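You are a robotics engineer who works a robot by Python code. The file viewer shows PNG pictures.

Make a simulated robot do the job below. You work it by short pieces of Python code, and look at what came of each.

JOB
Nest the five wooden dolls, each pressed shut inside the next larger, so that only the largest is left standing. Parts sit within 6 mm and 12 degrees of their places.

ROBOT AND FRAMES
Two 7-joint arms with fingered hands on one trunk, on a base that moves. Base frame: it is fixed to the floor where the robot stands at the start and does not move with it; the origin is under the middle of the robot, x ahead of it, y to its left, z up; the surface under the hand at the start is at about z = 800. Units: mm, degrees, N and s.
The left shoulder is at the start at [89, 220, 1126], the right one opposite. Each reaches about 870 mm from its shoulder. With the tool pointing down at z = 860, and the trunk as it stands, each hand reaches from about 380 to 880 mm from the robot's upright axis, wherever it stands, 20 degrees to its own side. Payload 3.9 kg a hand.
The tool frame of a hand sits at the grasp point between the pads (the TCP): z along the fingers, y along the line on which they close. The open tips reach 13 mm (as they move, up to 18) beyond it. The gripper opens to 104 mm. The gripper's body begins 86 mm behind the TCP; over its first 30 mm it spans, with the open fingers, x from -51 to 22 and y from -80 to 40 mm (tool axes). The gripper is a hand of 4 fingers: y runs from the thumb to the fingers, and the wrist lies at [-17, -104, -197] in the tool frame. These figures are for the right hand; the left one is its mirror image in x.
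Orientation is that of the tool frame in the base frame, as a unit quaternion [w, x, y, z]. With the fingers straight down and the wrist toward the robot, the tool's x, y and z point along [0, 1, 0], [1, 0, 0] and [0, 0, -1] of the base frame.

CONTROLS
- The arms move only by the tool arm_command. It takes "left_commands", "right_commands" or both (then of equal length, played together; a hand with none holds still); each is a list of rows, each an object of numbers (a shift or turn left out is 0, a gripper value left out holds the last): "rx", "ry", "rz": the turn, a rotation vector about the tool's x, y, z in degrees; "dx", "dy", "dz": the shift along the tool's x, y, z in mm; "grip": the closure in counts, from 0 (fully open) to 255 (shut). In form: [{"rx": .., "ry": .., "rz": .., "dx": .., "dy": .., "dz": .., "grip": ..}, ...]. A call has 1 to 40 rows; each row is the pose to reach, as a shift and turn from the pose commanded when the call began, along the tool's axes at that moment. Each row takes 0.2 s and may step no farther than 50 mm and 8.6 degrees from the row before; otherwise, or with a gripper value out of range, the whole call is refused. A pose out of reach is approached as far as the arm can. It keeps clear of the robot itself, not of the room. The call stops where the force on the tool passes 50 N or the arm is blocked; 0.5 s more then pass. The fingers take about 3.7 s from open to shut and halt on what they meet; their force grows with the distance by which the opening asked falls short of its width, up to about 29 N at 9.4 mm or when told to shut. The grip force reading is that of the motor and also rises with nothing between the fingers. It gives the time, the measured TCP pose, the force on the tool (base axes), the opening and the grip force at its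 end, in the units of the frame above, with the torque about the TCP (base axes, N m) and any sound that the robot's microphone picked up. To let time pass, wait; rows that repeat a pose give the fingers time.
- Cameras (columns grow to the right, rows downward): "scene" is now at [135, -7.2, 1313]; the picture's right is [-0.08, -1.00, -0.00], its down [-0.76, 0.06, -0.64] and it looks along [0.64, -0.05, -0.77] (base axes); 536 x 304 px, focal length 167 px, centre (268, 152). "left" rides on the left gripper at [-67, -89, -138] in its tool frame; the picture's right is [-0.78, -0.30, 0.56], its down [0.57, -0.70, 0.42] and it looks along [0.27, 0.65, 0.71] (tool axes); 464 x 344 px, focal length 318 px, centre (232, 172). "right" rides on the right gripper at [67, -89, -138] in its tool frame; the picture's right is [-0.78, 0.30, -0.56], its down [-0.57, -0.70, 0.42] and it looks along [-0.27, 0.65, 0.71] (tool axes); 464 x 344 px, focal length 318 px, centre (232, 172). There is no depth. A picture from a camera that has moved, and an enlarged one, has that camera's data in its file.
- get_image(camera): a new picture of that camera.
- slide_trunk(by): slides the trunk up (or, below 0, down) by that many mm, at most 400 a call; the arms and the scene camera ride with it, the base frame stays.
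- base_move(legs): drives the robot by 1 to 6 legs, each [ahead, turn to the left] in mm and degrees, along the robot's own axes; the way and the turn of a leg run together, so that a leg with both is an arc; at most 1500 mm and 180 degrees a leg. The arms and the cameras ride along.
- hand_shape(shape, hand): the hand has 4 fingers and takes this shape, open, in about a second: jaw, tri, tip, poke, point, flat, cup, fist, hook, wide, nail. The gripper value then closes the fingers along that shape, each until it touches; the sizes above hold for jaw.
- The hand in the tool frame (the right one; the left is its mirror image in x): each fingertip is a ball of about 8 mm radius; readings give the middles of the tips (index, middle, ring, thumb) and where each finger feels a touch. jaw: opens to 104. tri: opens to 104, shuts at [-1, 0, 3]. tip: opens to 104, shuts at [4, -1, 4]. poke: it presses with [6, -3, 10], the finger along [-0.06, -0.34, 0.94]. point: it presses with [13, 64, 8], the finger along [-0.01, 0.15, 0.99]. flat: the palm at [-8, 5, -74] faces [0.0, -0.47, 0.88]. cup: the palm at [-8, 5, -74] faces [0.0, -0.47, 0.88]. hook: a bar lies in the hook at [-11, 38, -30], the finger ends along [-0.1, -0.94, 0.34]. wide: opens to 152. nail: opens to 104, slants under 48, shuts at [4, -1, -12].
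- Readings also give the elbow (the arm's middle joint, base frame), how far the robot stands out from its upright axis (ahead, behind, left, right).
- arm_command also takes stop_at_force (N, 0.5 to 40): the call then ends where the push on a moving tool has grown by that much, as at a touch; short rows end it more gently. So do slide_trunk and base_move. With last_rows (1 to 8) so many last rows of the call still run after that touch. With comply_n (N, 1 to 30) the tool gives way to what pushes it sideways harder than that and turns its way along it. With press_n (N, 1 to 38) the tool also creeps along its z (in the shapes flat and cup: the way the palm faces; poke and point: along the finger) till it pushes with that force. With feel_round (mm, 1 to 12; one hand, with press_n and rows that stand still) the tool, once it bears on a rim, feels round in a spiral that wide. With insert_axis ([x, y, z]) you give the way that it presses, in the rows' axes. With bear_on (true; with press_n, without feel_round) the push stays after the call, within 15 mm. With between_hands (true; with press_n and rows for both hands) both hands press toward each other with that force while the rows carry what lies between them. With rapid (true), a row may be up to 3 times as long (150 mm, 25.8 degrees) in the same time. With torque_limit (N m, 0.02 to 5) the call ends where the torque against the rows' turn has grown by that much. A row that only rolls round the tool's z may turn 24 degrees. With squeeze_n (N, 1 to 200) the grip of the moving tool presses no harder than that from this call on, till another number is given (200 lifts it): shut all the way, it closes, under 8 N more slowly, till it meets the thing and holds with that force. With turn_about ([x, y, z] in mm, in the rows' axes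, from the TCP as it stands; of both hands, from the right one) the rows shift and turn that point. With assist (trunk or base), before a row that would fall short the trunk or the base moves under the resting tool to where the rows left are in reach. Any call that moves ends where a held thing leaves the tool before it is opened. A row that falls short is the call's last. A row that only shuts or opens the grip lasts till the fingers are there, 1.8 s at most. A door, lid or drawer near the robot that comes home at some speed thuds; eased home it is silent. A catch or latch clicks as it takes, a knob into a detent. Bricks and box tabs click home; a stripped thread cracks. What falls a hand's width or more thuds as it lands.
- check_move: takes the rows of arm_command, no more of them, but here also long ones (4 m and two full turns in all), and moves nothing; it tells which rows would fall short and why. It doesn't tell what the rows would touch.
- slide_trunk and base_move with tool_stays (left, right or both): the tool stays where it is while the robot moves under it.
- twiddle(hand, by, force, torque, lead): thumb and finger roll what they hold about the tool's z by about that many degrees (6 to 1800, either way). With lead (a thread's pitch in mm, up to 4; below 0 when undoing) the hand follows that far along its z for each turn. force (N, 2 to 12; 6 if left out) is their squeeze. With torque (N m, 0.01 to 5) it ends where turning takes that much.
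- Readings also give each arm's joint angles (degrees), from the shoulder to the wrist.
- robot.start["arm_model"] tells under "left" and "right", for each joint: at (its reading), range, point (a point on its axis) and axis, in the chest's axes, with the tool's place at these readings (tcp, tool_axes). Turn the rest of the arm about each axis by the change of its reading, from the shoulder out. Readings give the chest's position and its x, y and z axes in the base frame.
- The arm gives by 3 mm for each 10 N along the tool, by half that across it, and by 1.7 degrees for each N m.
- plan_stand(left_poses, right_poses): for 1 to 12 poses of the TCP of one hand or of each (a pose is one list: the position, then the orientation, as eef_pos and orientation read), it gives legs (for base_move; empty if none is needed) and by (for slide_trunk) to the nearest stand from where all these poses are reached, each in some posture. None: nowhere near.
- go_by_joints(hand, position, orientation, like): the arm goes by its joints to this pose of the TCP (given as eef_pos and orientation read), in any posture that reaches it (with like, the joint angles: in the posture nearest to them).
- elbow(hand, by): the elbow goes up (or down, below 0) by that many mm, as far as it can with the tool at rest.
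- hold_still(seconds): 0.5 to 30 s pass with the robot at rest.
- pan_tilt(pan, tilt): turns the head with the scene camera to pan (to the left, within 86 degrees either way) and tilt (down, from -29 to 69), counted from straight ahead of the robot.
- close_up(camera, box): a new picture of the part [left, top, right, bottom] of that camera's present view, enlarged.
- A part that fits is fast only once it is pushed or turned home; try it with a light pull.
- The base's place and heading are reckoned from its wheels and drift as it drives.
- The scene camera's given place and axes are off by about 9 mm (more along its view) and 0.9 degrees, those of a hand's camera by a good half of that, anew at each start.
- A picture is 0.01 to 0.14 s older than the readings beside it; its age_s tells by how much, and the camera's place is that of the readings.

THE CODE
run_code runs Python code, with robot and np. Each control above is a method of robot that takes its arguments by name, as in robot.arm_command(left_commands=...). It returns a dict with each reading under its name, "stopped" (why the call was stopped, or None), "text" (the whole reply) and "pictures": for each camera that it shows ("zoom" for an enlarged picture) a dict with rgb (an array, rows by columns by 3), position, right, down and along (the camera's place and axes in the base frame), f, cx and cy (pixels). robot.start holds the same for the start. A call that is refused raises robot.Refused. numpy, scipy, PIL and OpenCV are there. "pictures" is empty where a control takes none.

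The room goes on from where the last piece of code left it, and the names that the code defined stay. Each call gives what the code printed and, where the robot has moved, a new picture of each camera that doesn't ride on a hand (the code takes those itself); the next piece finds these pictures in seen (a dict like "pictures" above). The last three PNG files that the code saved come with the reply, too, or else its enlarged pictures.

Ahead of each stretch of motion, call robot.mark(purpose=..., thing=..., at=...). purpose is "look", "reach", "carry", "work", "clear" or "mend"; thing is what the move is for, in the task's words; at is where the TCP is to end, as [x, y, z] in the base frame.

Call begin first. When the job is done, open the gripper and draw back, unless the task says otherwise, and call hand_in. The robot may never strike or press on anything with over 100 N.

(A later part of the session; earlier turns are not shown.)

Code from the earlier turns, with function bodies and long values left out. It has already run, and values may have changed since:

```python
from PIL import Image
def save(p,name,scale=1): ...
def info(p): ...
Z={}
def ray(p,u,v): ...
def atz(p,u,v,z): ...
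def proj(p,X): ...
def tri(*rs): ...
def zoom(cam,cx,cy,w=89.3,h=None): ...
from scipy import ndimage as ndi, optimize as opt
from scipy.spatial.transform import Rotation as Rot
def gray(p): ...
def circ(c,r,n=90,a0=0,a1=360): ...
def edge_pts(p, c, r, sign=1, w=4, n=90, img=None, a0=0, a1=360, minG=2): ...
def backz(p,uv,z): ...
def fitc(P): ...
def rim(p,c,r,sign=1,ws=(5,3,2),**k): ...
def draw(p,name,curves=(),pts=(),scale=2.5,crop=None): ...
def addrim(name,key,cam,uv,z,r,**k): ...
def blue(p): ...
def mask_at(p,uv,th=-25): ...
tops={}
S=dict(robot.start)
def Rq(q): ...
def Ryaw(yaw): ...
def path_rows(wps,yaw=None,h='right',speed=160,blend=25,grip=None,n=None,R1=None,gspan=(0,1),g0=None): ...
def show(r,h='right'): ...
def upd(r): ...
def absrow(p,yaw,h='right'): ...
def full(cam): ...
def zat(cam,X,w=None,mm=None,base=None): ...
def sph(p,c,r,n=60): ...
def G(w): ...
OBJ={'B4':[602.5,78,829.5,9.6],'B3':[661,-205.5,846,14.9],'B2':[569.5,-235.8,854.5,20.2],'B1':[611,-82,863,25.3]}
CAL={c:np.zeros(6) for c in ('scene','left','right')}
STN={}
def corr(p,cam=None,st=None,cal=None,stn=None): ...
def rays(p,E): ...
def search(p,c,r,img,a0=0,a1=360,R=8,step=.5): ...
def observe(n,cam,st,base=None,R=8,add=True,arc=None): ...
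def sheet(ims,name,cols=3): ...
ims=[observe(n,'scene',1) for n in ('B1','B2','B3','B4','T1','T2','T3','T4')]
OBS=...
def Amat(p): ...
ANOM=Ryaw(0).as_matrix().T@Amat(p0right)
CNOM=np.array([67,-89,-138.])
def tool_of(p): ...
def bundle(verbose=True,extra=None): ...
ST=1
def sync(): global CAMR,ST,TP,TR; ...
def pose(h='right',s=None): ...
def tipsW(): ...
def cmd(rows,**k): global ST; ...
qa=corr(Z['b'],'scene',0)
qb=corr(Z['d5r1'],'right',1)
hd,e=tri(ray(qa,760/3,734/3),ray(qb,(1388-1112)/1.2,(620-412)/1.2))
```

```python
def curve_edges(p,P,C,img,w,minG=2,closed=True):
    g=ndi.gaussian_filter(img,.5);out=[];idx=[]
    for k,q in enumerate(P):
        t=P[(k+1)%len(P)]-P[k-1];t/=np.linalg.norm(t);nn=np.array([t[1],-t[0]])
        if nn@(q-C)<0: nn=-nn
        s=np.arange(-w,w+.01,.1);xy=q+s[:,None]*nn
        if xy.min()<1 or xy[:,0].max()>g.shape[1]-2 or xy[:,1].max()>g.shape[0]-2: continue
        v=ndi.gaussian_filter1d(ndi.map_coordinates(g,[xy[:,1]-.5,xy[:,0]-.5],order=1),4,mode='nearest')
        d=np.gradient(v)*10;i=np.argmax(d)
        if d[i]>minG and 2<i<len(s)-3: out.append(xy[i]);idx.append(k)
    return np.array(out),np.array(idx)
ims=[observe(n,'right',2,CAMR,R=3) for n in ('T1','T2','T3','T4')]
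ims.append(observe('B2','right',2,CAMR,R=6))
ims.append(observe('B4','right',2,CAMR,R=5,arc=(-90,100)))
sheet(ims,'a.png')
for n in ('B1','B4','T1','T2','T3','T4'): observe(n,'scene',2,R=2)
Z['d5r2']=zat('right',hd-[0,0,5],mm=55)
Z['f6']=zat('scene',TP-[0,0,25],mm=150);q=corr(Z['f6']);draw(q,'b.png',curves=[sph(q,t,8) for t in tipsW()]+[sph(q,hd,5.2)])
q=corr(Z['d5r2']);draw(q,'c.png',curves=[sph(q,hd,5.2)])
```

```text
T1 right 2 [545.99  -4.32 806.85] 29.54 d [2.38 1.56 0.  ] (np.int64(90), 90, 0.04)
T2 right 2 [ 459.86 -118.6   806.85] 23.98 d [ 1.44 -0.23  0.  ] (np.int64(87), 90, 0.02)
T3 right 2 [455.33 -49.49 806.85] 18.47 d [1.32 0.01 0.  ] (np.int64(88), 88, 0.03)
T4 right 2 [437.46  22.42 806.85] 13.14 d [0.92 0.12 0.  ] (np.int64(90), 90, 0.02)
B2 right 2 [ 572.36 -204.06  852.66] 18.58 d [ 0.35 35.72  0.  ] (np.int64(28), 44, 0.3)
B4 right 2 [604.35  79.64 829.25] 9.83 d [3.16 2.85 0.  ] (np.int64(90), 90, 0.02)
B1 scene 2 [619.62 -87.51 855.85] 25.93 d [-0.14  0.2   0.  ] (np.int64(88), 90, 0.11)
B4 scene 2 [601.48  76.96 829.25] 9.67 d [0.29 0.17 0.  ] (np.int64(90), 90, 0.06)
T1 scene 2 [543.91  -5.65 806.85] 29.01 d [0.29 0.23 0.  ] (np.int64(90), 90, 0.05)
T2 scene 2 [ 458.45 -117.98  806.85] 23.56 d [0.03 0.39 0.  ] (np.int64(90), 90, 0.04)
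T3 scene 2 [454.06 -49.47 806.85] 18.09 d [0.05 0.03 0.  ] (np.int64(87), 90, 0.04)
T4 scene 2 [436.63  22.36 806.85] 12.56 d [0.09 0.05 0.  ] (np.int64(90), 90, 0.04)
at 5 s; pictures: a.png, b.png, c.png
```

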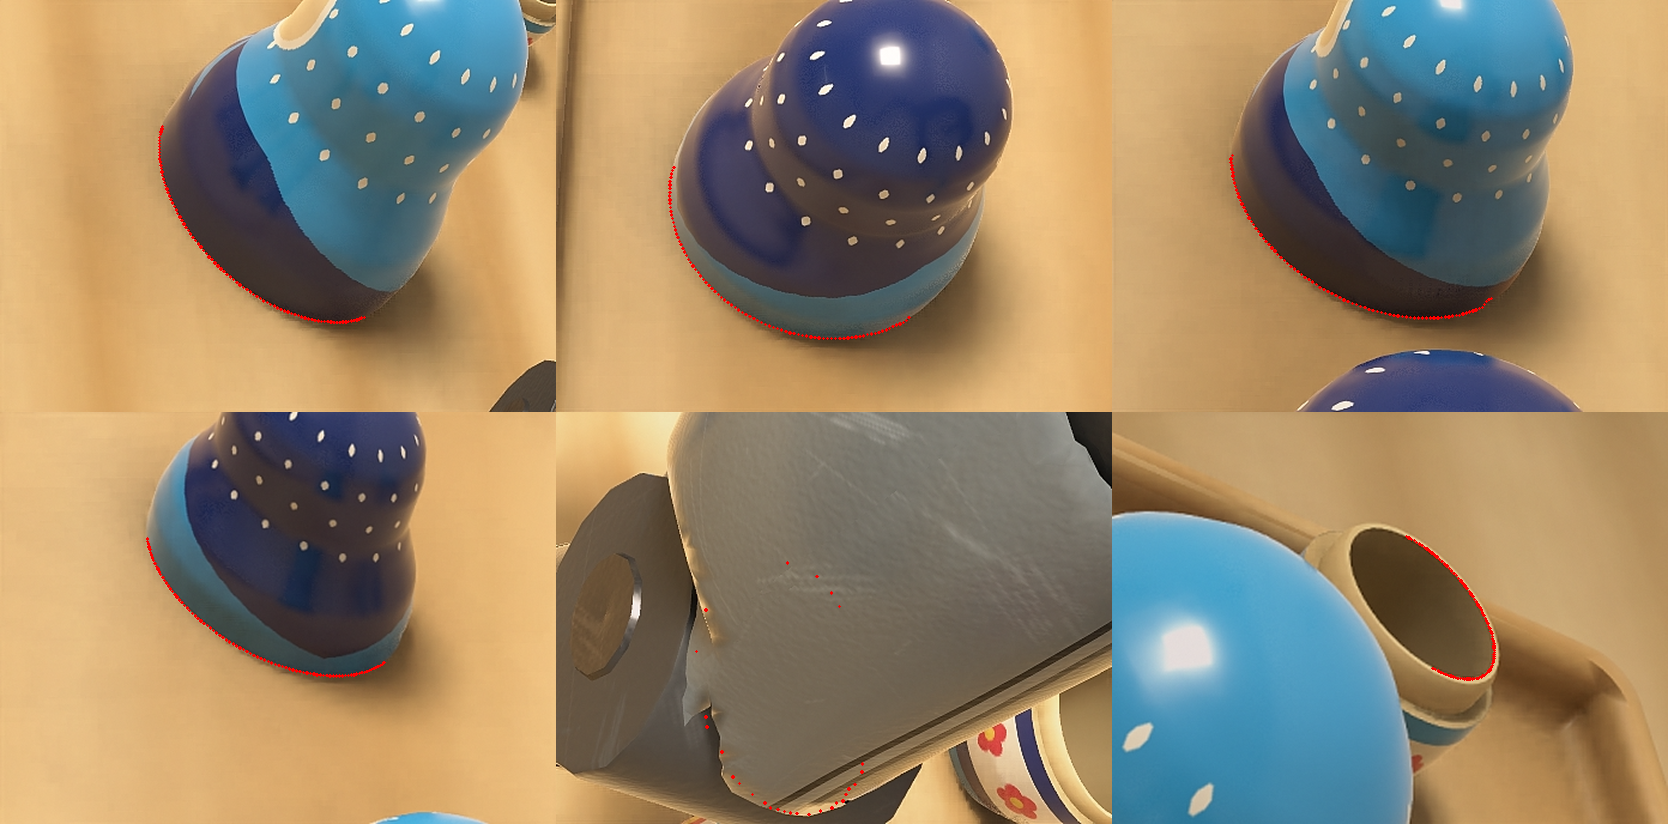

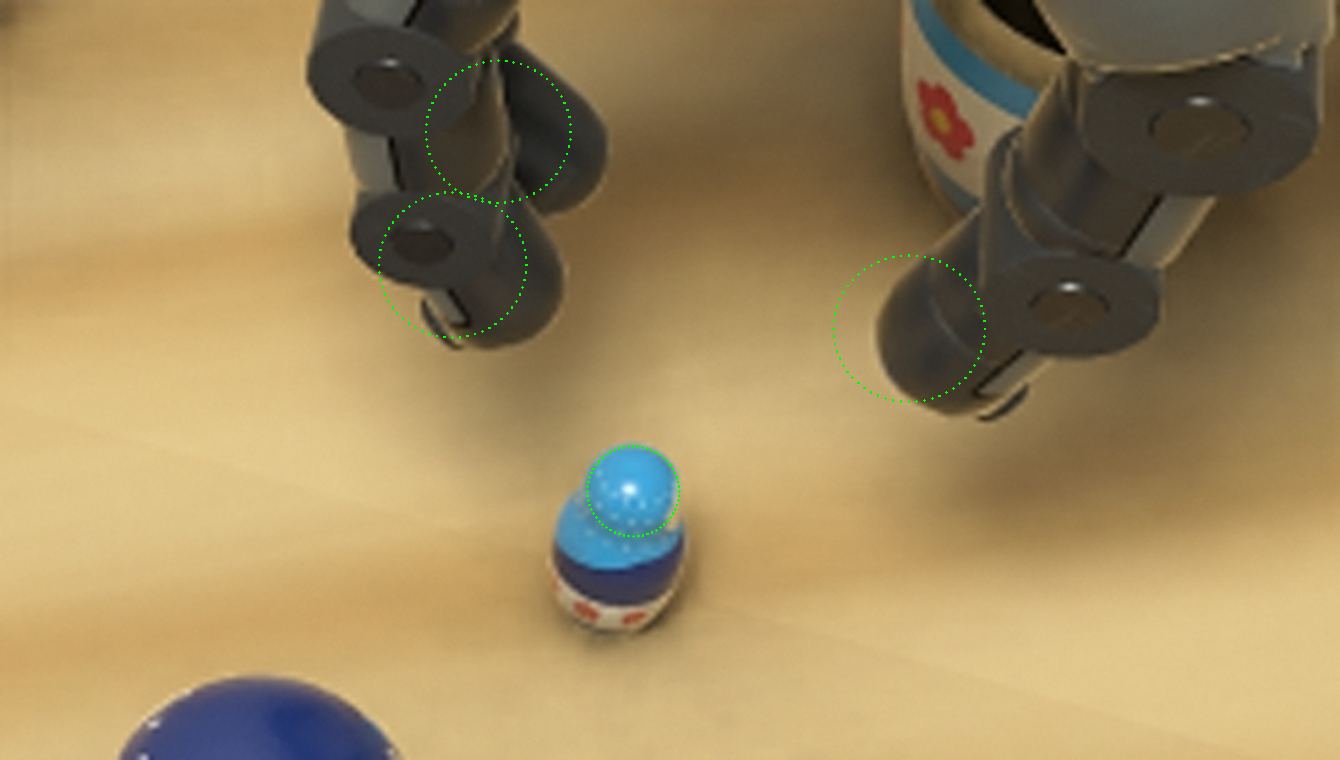

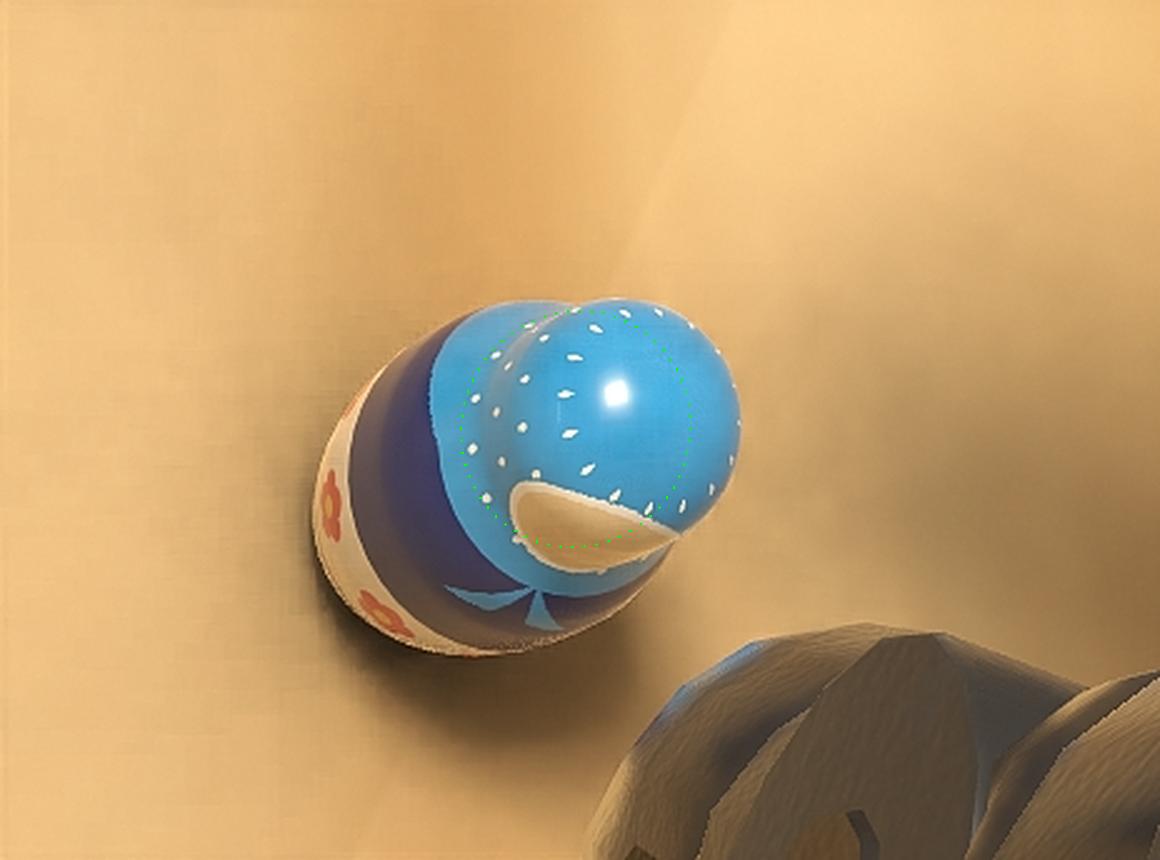

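```python
OBS=[o for o in OBS if not(o['n']=='B2' and o['cam']=='right' and o['st']==2)]
def sphere_edges(p,uv,dist,r,a0,a1,img,fixr=False,ws=(1.5,.8)):
    o,d=ray(p,*uv);c=o+d*dist;s=p['f']/dist
    for w in ws:
        P=proj(p,sph(p,c,r,72));E,idx=curve_edges(p,P,proj(p,c),img,max(2,w*s))
        ang=(idx*5-a0)%360;E=E[ang<=(a1-a0)]
        O,D=rays(p,E);A=Amat(p)
        f=lambda x:np.r_[np.linalg.norm(np.cross(c+A[:,:2]@x[:2]-O,D),axis=1)-r-x[2],x[2]*(30 if fixr else .01)]
        sol=opt.least_squares(f,np.zeros(3),loss='cauchy',f_scale=.2);c=c+A[:,:2]@sol.x[:2];r+=sol.x[2]
    ok=np.abs(sol.fun[:-1])<.4
    return c,r,E[ok]
FT=[];ims=[]
TOOLS={0:tool_of(p0right),1:tool_of(Z['w1']),2:(TP,TR)}
def addtip(key,st,specs):
    p=Z[key];t,R=TOOLS[st];Es=[];cs=[]
    for i,uv,a0,a1 in specs:
        X=t+R.apply(p['S']['right_fingertips'][i])
        c,r_,E=sphere_edges(p,np.array(uv)/2.5,np.linalg.norm(X-p['position']),8,a0,a1,gray(p),fixr=True)
        FT.append(dict(p=p,cam=p['cam'],st=st,uv=proj(p,c),X=X,i=i,key=key));Es.append(E);cs.append(sph(p,c,r_))
        print(key,i,Amat(p).T@(c-X),len(E))
    ims.append(draw(p,None,curves=cs,pts=Es,scale=1.2))
addtip('f1',0,[(0,(410,298),70,200),(1,(805,606),50,190)])
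addtip('f5',1,[(0,(583,253),40,190),(1,(742,363),40,160),(3,(475,752),180,270)])
addtip('f6',2,[(0,(492,276),-30,100),(1,(535,143),-40,70),(3,(952,335),90,220)])
addtip('f4',1,[(0,(541,343),-10,100),(1,(609,283),-20,80),(3,(840,458),110,210)])
addtip('f2',0,[(0,(460,222),20,170),(1,(580,220),0,120),(3,(900,585),100,190)])
sheet(ims,'a.png')
ims=[]
OBJ['H5']=np.r_[hd,5.3]
for key,cam,st,uv,a0,a1 in [('d5r2','right',2,(620/2.5,420/2.5),-100,50),('d5r1','right',1,((1388-1112)/1.2,(615-412)/1.2),-110,40),('f6','scene',2,(633/2.5,490/2.5),-170,-10)]:
    p=Z[key];c,r_,E=sphere_edges(p,uv,np.linalg.norm(hd-p['position']),5.3,a0,a1,-blue(p));print(r_)
    OBS.append(dict(n='H5',p=p,cam=cam,st=st,E=E,kind='sph'));ims.append(draw(p,None,pts=[E],scale=1.2))
sheet(ims,'b.png')
def tipres(cal,ob):
    R=[]
    for f in FT:
        q=corr(f['p'],f['cam'],f['st'],cal);z=(f['X']-q['position'])@q['along']
        R.append((proj(q,f['X'])-f['uv'])*z/q['f']/.7)
    return np.concatenate(R)
bundle(extra=tipres);print((tipres(CAL,OBJ)*.7).reshape(-1,2))
```

```text
f1 0 [-0.7  1.3  0.1] 27
f1 1 [ 0.24  2.58 -0.03] 29
f5 0 [-1.59  3.73 -0.31] 31
f5 1 [-1.52  3.83 -0.41] 24
f5 3 [-3.46  5.61 -1.7 ] 11
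f6 0 [ 2.18  2.09 -0.43] 27
f6 1 [ 2.25  2.84 -0.37] 22
f6 3 [ 2.34  2.06 -0.56] 25
f4 0 [ 2.17  1.79 -0.36] 19
f4 1 [ 1.82  2.24 -0.27] 21
f4 3 [ 2.1   1.38 -0.53] 21
f2 0 [ 2.62  1.22 -0.5 ] 31
f2 1 [ 2.44  1.74 -0.89] 24
f2 3 [1.69 4.28 0.38] 19
5.766032614552511
5.554022986834358
5.325746800879769
   B4 scene 0 mean -0.06 rms 0.13
   B1 scene 0 mean -0.03 rms 0.11
   B2 scene 0 mean -0.06 rms 0.17
   B3 scene 0 mean -0.07 rms 0.15
   B4 left 0 mean 0.00 rms 0.06
   B2 right 0 mean 0.03 rms 0.06
   B3 right 0 mean 0.02 rms 0.06
   T1 scene 0 mean -0.01 rms 0.11
   T2 scene 0 mean -0.04 rms 0.10
   T3 scene 0 mean -0.02 rms 0.06
   T4 scene 0 mean -0.10 rms 0.12
   B1 right 1 mean 0.01 rms 0.04
   B4 right 1 mean 0.08 rms 0.09
   T1 right 1 mean 0.02 rms 0.04
   T2 right 1 mean -0.01 rms 0.05
   B1 scene 1 mean -0.04 rms 0.10
   B2 scene 1 mean -0.07 rms 0.15
   B3 scene 1 mean -0.02 rms 0.14
   B4 scene 1 mean -0.04 rms 0.12
   T1 scene 1 mean -0.05 rms 0.08
   T2 scene 1 mean 0.10 rms 0.12
   T3 scene 1 mean 0.05 rms 0.13
   T4 scene 1 mean -0.20 rms 0.24
   T1 right 2 mean -0.01 rms 0.06
   T2 right 2 mean 0.01 rms 0.04
   T3 right 2 mean -0.03 rms 0.08
   T4 right 2 mean 0.10 rms 0.10
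   B4 right 2 mean -0.04 rms 0.06
   B1 scene 2 mean -0.00 rms 0.09
   B4 scene 2 mean -0.07 rms 0.14
   T1 scene 2 mean 0.01 rms 0.06
   T2 scene 2 mean -0.05 rms 0.07
   T3 scene 2 mean 0.07 rms 0.14
   T4 scene 2 mean -0.12 rms 0.13
   H5 right 2 mean 0.15 rms 0.17
   H5 right 1 mean -0.08 rms 0.11
   H5 scene 2 mean -0.29 rms 0.31
cost 53.83664223272379
scene [ 4.07 -2.15  0.34 -0.03 -0.55 -0.2 ] +- [1.49 1.05 0.8  0.1  0.14 0.09]
left [ 0.55 -1.65  0.66  0.15  0.07 -0.08] +- [1.92 1.95 2.94 0.25 0.24 0.3 ]
right [ 1.6  -2.87 10.94 -0.12 -0.09 -0.4 ] +- [0.32 0.52 0.52 0.12 0.07 0.1 ]
B1 [622.25 -85.24 854.85  25.72] +- [0.64 0.41 0.62 0.08]
B2 [ 580.01 -238.68  844.9    20.49] +- [0.65 0.37 0.77 0.07]
B3 [ 672.01 -207.63  836.45   15.04] +- [0.86 0.53 0.88 0.07]
B4 [604.97  78.25 828.87   9.68] +- [0.89 0.63 0.65 0.05]
H5 [ 515.88 -168.57  827.99    5.41] +- [0.45 0.25 0.74 0.16]
T1 [547.11  -3.81 807.02  28.82] +- [0.67 0.47 0.65 0.16]
T2 [ 461.96 -115.04  807.01   23.5 ] +- [0.43 0.31 0.65 0.14]
T3 [457.96 -47.22 807.01  17.97] +- [0.53 0.41 0.65 0.15]
T4 [440.99  23.95 807.01  12.75] +- [0.65 0.54 0.65 0.17]
[[-0.15  0.55]
 [-0.24  0.12]
 [-0.01 -0.13]
 [ 0.73  0.5 ]
 [ 0.96  0.36]
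 [-0.48  0.1 ]
 [-0.34 -0.66]
 [-0.55  0.32]
 [-0.49  0.31]
 [ 0.1  -0.18]
 [-0.43  0.89]
 [-0.04  0.47]
 [ 0.19  0.11]
 [ 1.12 -2.44]]
at 5 s; pictures: a.png, b.png
```

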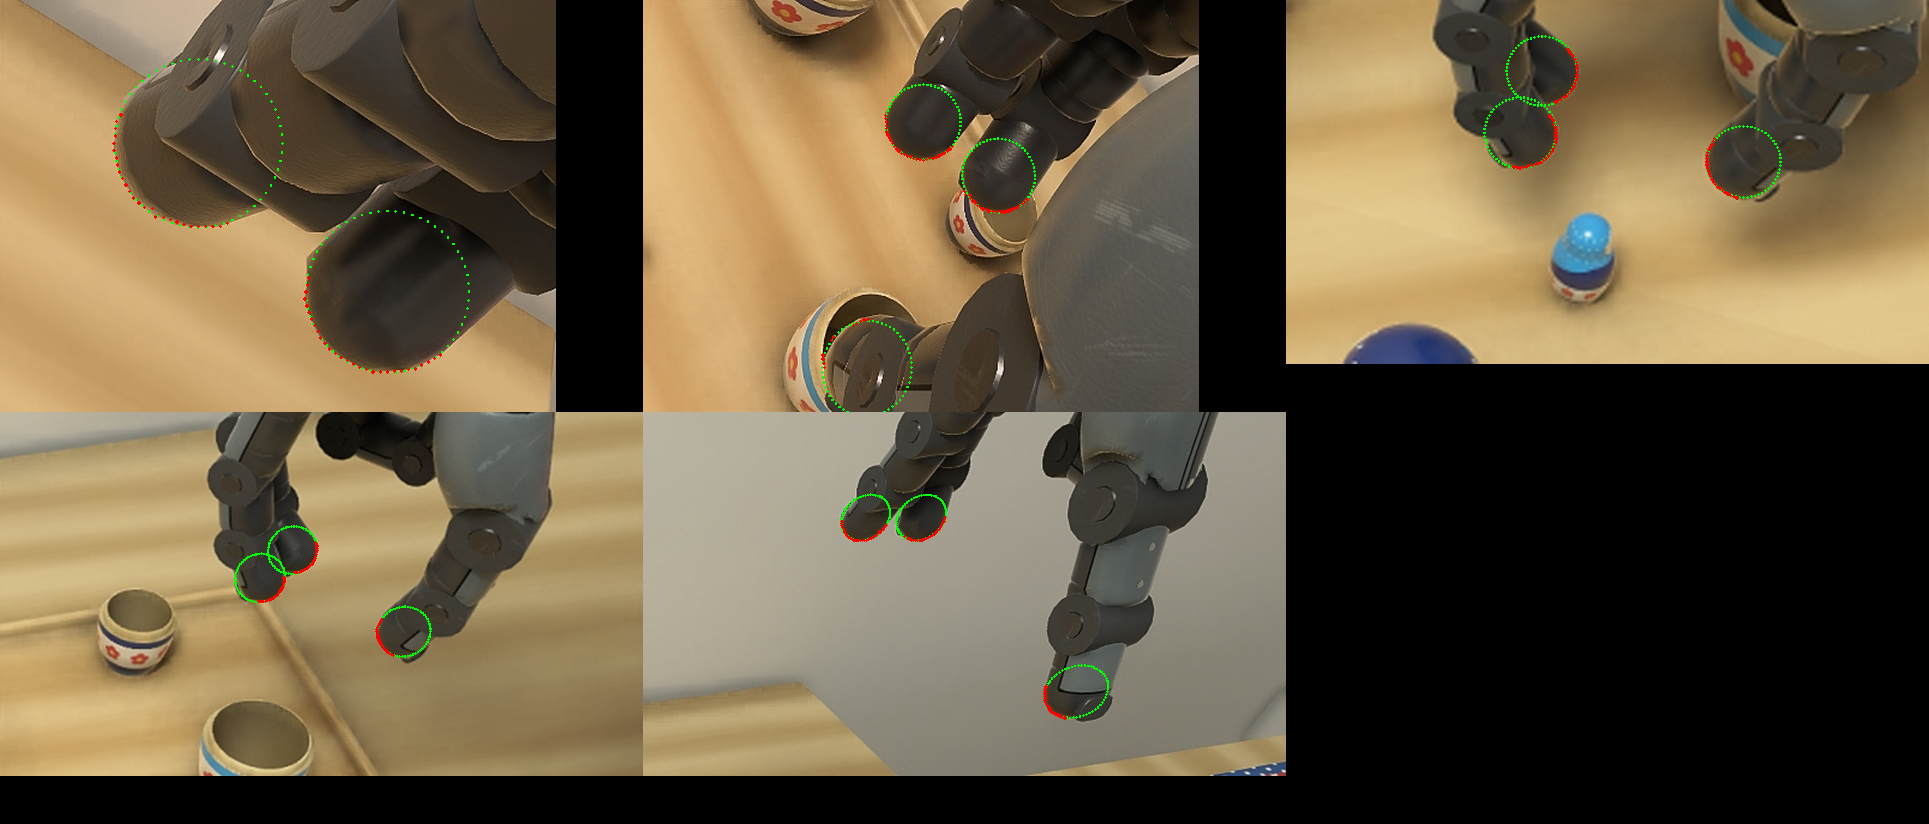

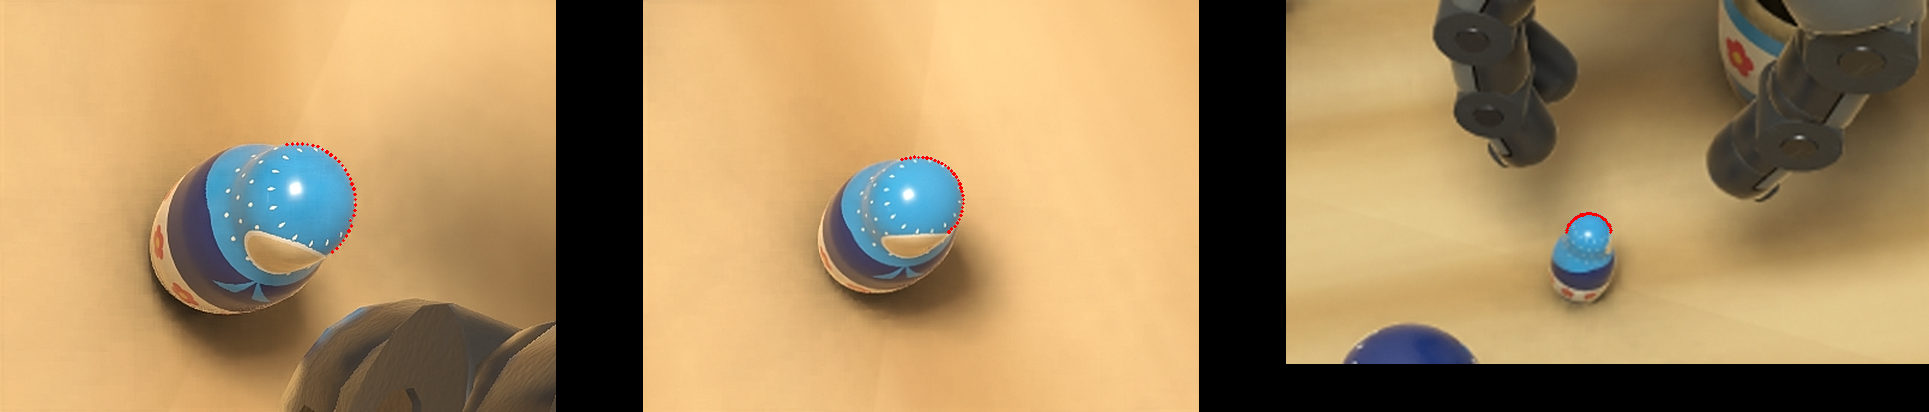

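```python
FL=OBJ['T1'][2]
def hull(n,p,c,R,hmax):
    q=corr(p,'right',2);a=np.asarray(p['rgb']).astype(float)
    m=ndi.gaussian_filter((a[...,2]+5)/(a[...,1]+5),.7)>.78
    m=ndi.binary_fill_holes(ndi.binary_closing(m,iterations=2))
    sd=ndi.distance_transform_edt(m)-ndi.distance_transform_edt(~m)
    az=np.degrees(np.arctan2(q['position'][1]-c[1],q['position'][0]-c[0]));out=[];cs=[]
    for h in np.arange(0,hmax,R/10):
        best=0
        for rr in np.arange(0,32,.1):
            P=proj(q,circ([c[0],c[1],FL+h],rr,40,az+20,az+182))
            if ndi.map_coordinates(sd,[P[:,1]-.5,P[:,0]-.5],order=1).min()<0:break
            best=rr
        out.append((round(float(h),1),round(float(best),1)));cs.append(circ([c[0],c[1],FL+h],best,40,az+20,az+182))
    print(n,out);return draw(q,None,curves=cs,scale=1.3)
ims=[]
for n in ('T1','T2','T3'):
    c=OBJ[n];p=zat('right',c[:3]+[0,0,c[3]],mm=5*c[3],base=CAMR);ims.append(hull(n,p,c,c[3],2.6*c[3]))
sheet(ims,'a.png')
# inner floors
ims=[]
for n,key,cam,uvs in [('B2','r1','right',[(345,635),(385,606),(430,598),(480,610),(520,645),(538,690)]),('B3','r1','right',[(570,142),(600,137),(635,148),(660,170)]),('B4','l1','left',[(230,525),(238,498),(258,482),(285,477)])]:
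    q=corr(Z[key],cam,0);E=np.array(uvs)/2.5
    s=opt.least_squares(lambda x:np.linalg.norm(backz(q,E,x[0])[:,:2]-OBJ[n][:2],axis=1)-x[1],[810,10]);print(n,s.x,s.fun)
```

```text
T1 [(0.0, 27.9), (2.9, 28.4), (5.8, 28.8), (8.6, 28.7), (11.5, 28.3), (14.4, 27.6), (17.3, 26.9), (20.2, 25.7), (23.1, 24.3), (25.9, 23.3), (28.8, 21.9), (31.7, 21.3), (34.6, 21.0), (37.5, 20.9), (40.3, 20.8), (43.2, 21.0), (46.1, 20.9), (49.0, 20.2), (51.9, 19.6), (54.8, 18.1), (57.6, 16.3), (60.5, 13.7), (63.4, 9.6), (66.3, 4.1), (69.2, 0.0), (72.1, 0.0)]
T2 [(0.0, 20.3), (2.3, 19.7), (4.7, 18.9), (7.0, 18.0), (9.4, 17.3), (11.7, 16.7), (14.1, 16.2), (16.4, 15.6), (18.8, 15.5), (21.1, 15.4), (23.5, 15.4), (25.8, 15.5), (28.2, 15.8), (30.5, 16.0), (32.9, 16.1), (35.2, 16.2), (37.6, 16.1), (39.9, 15.8), (42.3, 15.1), (44.6, 14.3), (47.0, 12.7), (49.3, 10.8), (51.7, 8.9), (54.0, 7.0), (56.4, 5.1), (58.7, 3.1), (61.1, 1.2)]
T3 [(0.0, 17.1), (1.8, 17.5), (3.6, 18.0), (5.4, 18.1), (7.2, 17.7), (9.0, 17.4), (10.8, 16.8), (12.6, 15.7), (14.4, 14.9), (16.2, 14.1), (18.0, 13.6), (19.8, 13.3), (21.6, 13.2), (23.4, 13.2), (25.2, 13.2), (27.0, 13.3), (28.8, 13.1), (30.6, 12.7), (32.4, 12.0), (34.2, 10.8), (35.9, 9.2), (37.7, 7.2), (39.5, 5.2), (41.3, 3.1), (43.1, 1.0), (44.9, 0.0)]
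B2 [809.94  15.4 ] [-0.25  0.14  0.15 -0.06 -0.3   0.31]
B3 [811.71  10.69] [-0.04  0.07 -0.07  0.04]
B4 [808.62   9.1 ] [-0.13  0.08 -0.01  0.06]
at 5 s; pictures: a.png
```

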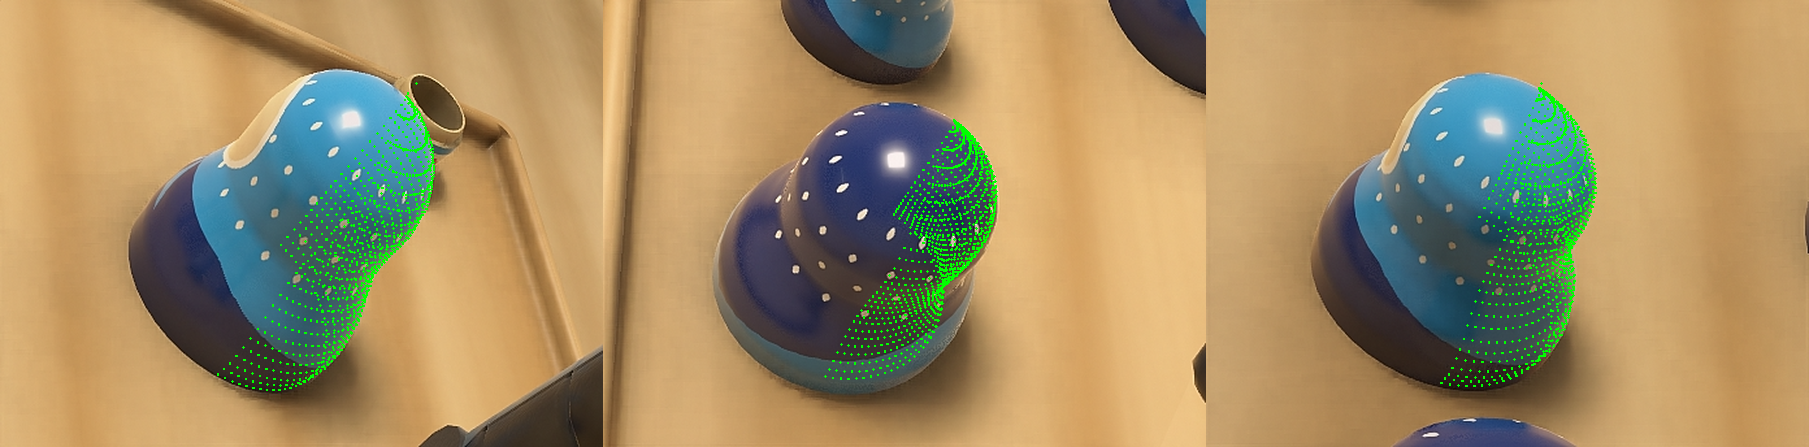

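```python
def tcp_for(X,off,yaw): return np.array(X,float)-Ryaw(yaw).apply(off)
def look2(X,mmr=90,mms=150,curves=lambda q:[],tips=True,names=('a.png','b.png')):
    out=[]
    for cam,mm,nm in (('right',mmr,names[0]),('scene',mms,names[1])):
        p=zat(cam,X,mm=mm);q=corr(p,cam,ST);p['st']=ST;Z[cam+str(ST)]=p
        draw(q,nm,curves=([sph(q,t,8) for t in tipsW()[[0,1,3]]] if tips else [])+curves(q));out.append(q)
    return out
H=OBJ['H5'][:3]
tg=tcp_for([H[0],H[1],828.3],[-1.7,1.2,3.8],65);print(tg)
r=cmd(path_rows([tg+[0,0,18],tg],yaw=65,speed=60))
print('head in tool',TR.inv().apply(H-TP))
qs=look2(H,curves=lambda q:[sph(q,H,5.4)])
```

```text
[ 513.83 -168.94  832.1 ]
stopped None t 6.2
 pos [ 515.  -169.4  830.6] yaw 65.0 z axis [-0.1  0.4] F [0.5, -0.1, -0.1] w 31.7 gf 0.1
 tips [[9.2, 23.9, 3.7], [-12.0, 23.9, 3.8], [-30.0, -7.0, -54.3], [0.6, -25.0, 3.9]] q [36.8, 74.3, -45.9, 120.7, 87.4, -50.1, -18.0] elbow [206.5, -480.9, 1070.2] chest [0.5, 0.4, 1119.1]
  | right joints allow a turn about the tool's z of: [160.0, -170.0]
 st 3 tool(cam) [ 512.52 -168.9   830.8 ] yaw 65.14 tilt [-0.2   0.38]
head in tool [-2.92  1.7   2.8 ]
at 6 s; pictures: scene, a.png, b.png
```

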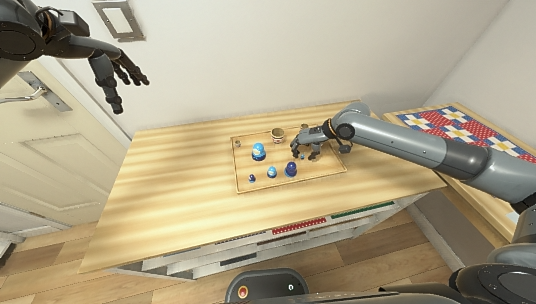

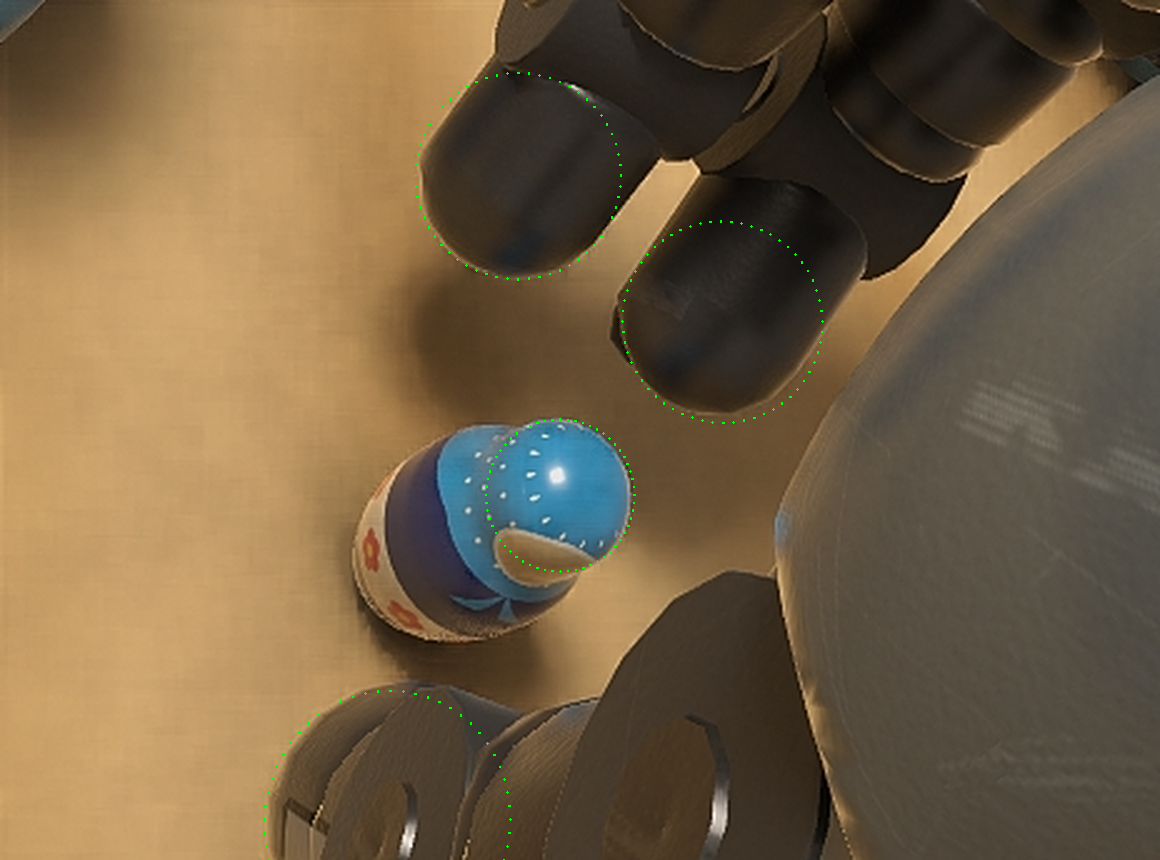

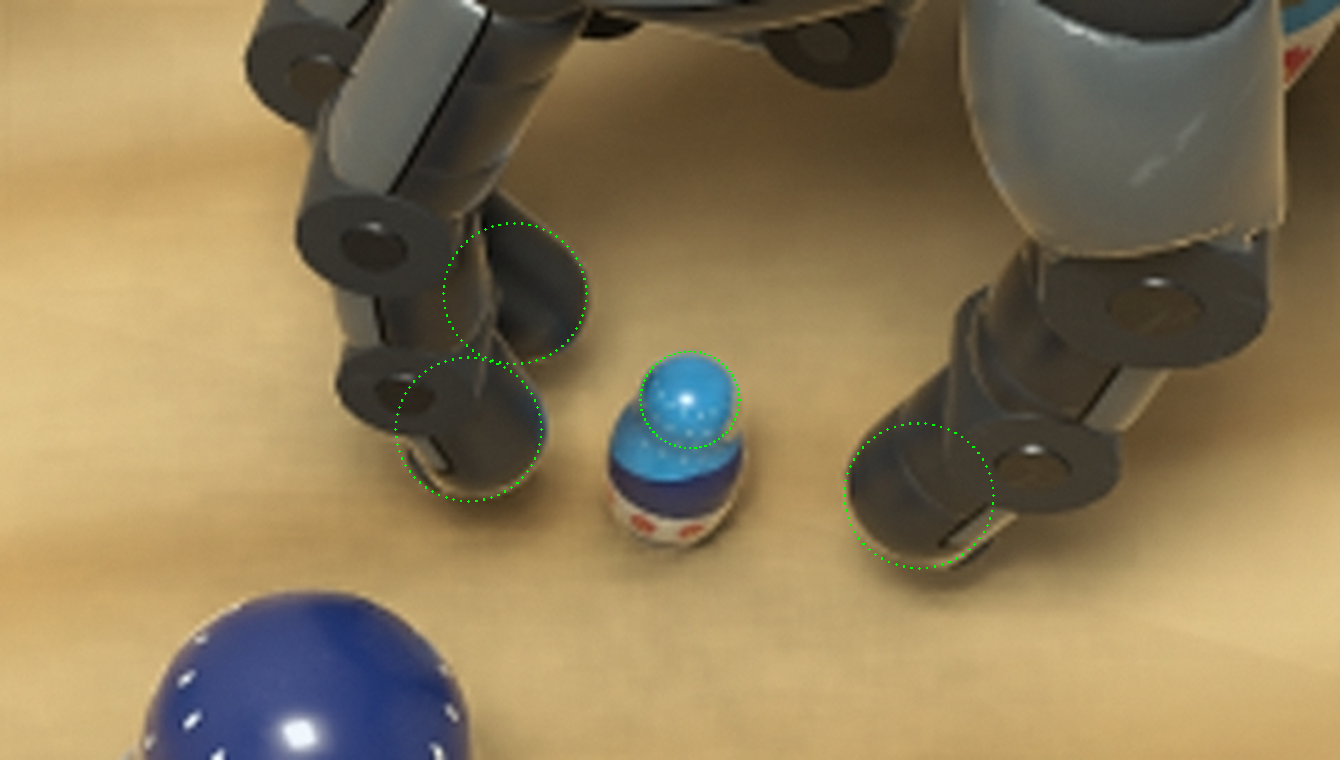

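```python
r=cmd([dict(dx=-1.0,dy=.3,dz=-.5,grip=G(20)),dict(dx=-1.0,dy=.3,dz=-.5,grip=255)],squeeze_n=4)
print('head in tool',TR.inv().apply(H-TP))
qs=look2(H,curves=lambda q:[sph(q,H,5.4)])
```

```text
stopped None t 8.1
 pos [ 514.8 -168.9  831.2] yaw 65.0 z axis [-0.   0.4] F [-0.5, 0.8, 0.4] w 1.1 gf 4.0
 tips [[7.2, 6.9, 3.6], [-11.0, 8.4, 4.0], [-30.5, -7.6, -58.1], [0.4, -10.0, 3.6]] q [36.9, 74.2, -45.9, 120.5, 87.4, -50.2, -18.1] elbow [202.9, -480.0, 1069.8] chest [0.4, 0.4, 1119.1]
  | right_touch: [[2.6, 2.9, 3.7], [-7.3, 4.6, 6.8], -, [-2.1, -3.7, 3.5]]
  | right joints allow a turn about the tool's z of: [160.0, -170.0]
 st 4 tool(cam) [ 513.45 -168.85  832.29] yaw 65.13 tilt [-0.03  0.36]
head in tool [-2.1   1.25  4.3 ]
at 8 s; pictures: scene, a.png, b.png
```

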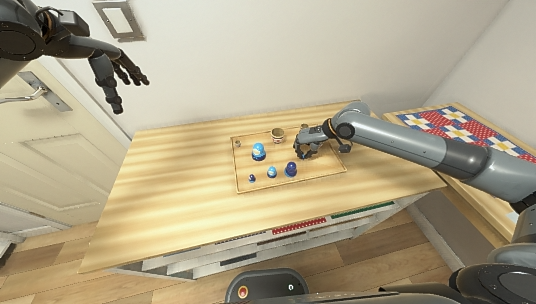

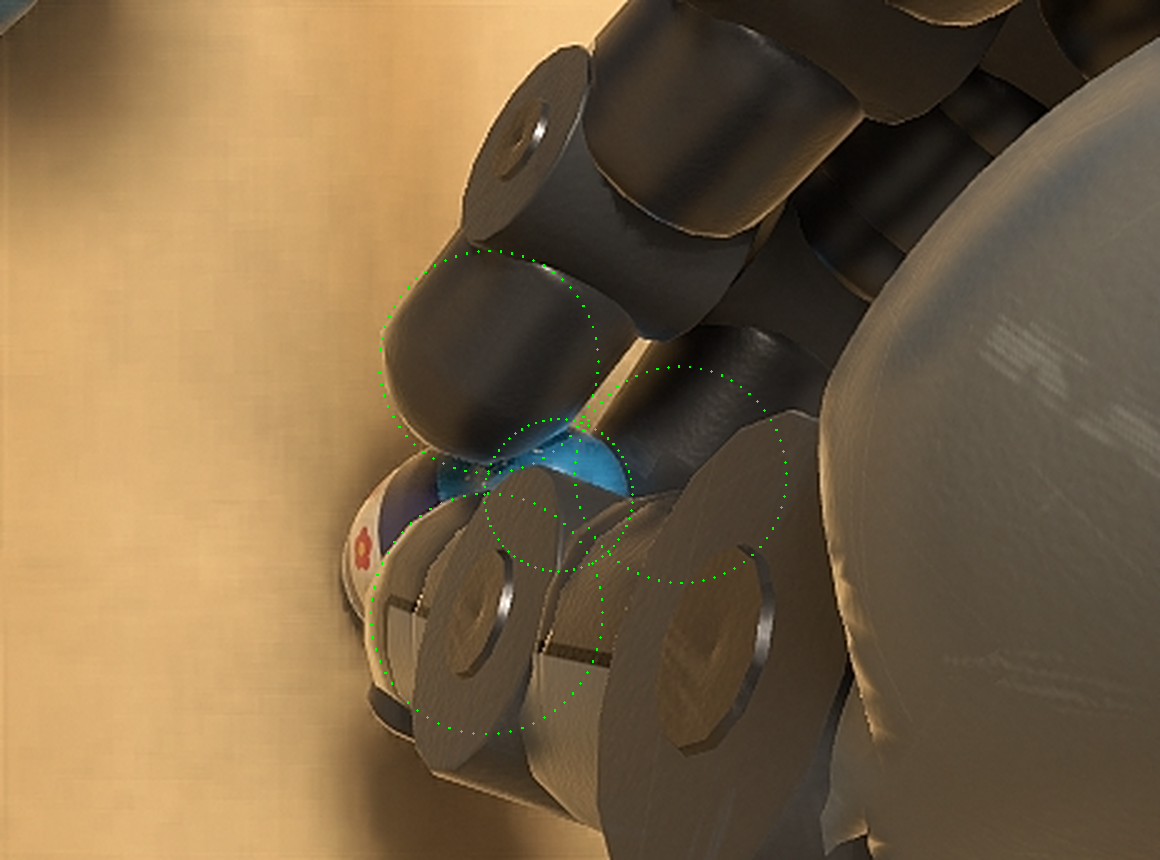

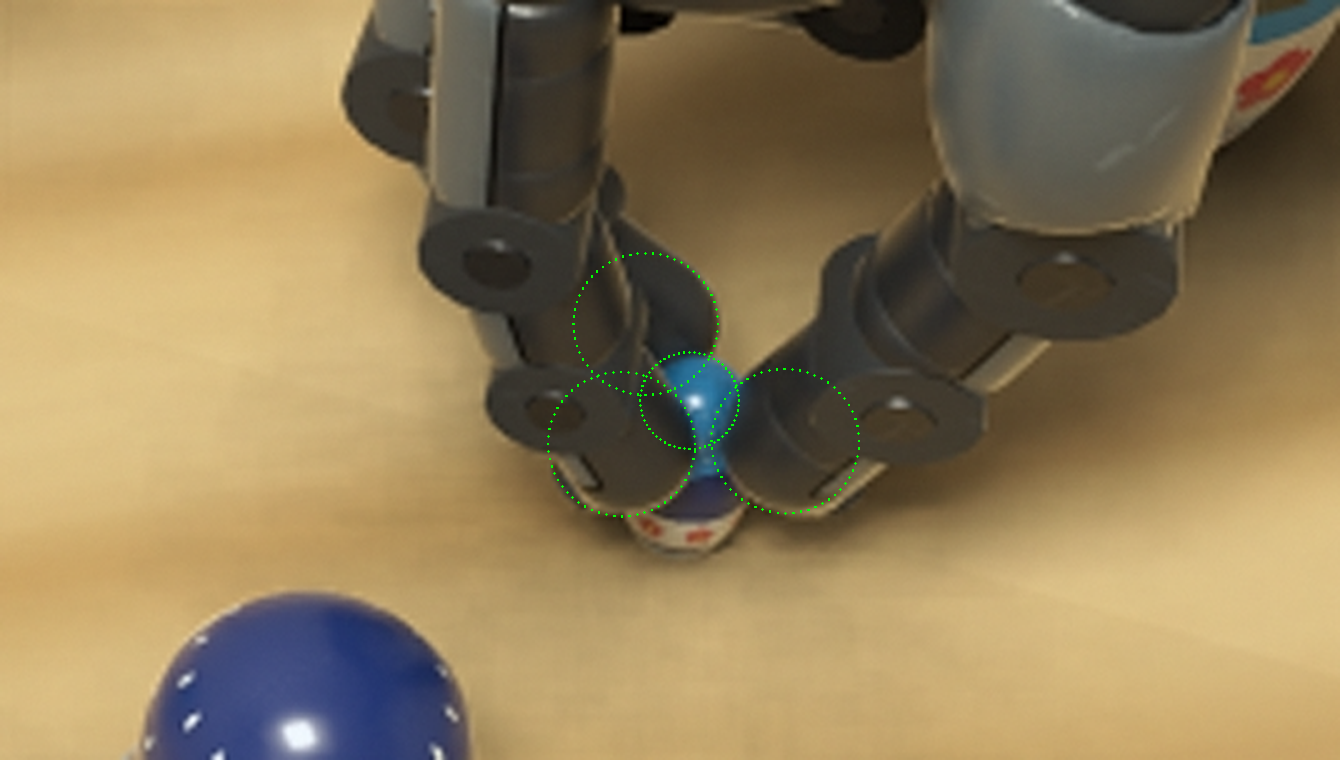

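```python
B4=OBJ['B4'][:3].copy()
tg=tcp_for([B4[0],B4[1],836],[-1.5,0,25.3],75);print(tg)
robot.mark(purpose='carry',thing='smallest doll',at=[float(tg[0]),float(tg[1]),841.0])
r=cmd(path_rows([[TP[0],TP[1],912],[tg[0],tg[1],912],tg],yaw=75,speed=190,blend=45))
qs=look2(B4+[0,0,10],curves=lambda q:[circ(B4,9.7),circ(TP+TR.apply([-1.5,0,15]),7.6,40)])
```

```text
[603.52  78.64 861.3 ]
stopped None t 11.4
 pos [608.7  75.9 857.4] yaw 74.5 z axis [ 0.2 -0.3] F [0.0, 0.6, 1.0] w 2.5 gf 3.0
 tips [[7.2, 6.9, 3.6], [-10.6, 7.7, 3.9], [-29.7, -6.1, -60.1], [0.1, -10.8, 1.7]] q [66.9, 30.8, -60.3, 85.1, 80.3, -58.8, -13.9] elbow [360.1, -288.6, 1047.0] chest [0.3, -0.0, 1114.0]
  | right_touch: [[1.6, 4.1, 4.8], [-7.4, 3.9, 5.7], -, [-1.0, -4.3, 4.4]]
  | right joints allow a turn about the tool's z of: [160.0, -50.0]
 st 5 tool(cam) [606.18  75.25 858.82] yaw 74.70 tilt [ 0.24 -0.38]
at 11 s; pictures: scene, a.png, b.png
```

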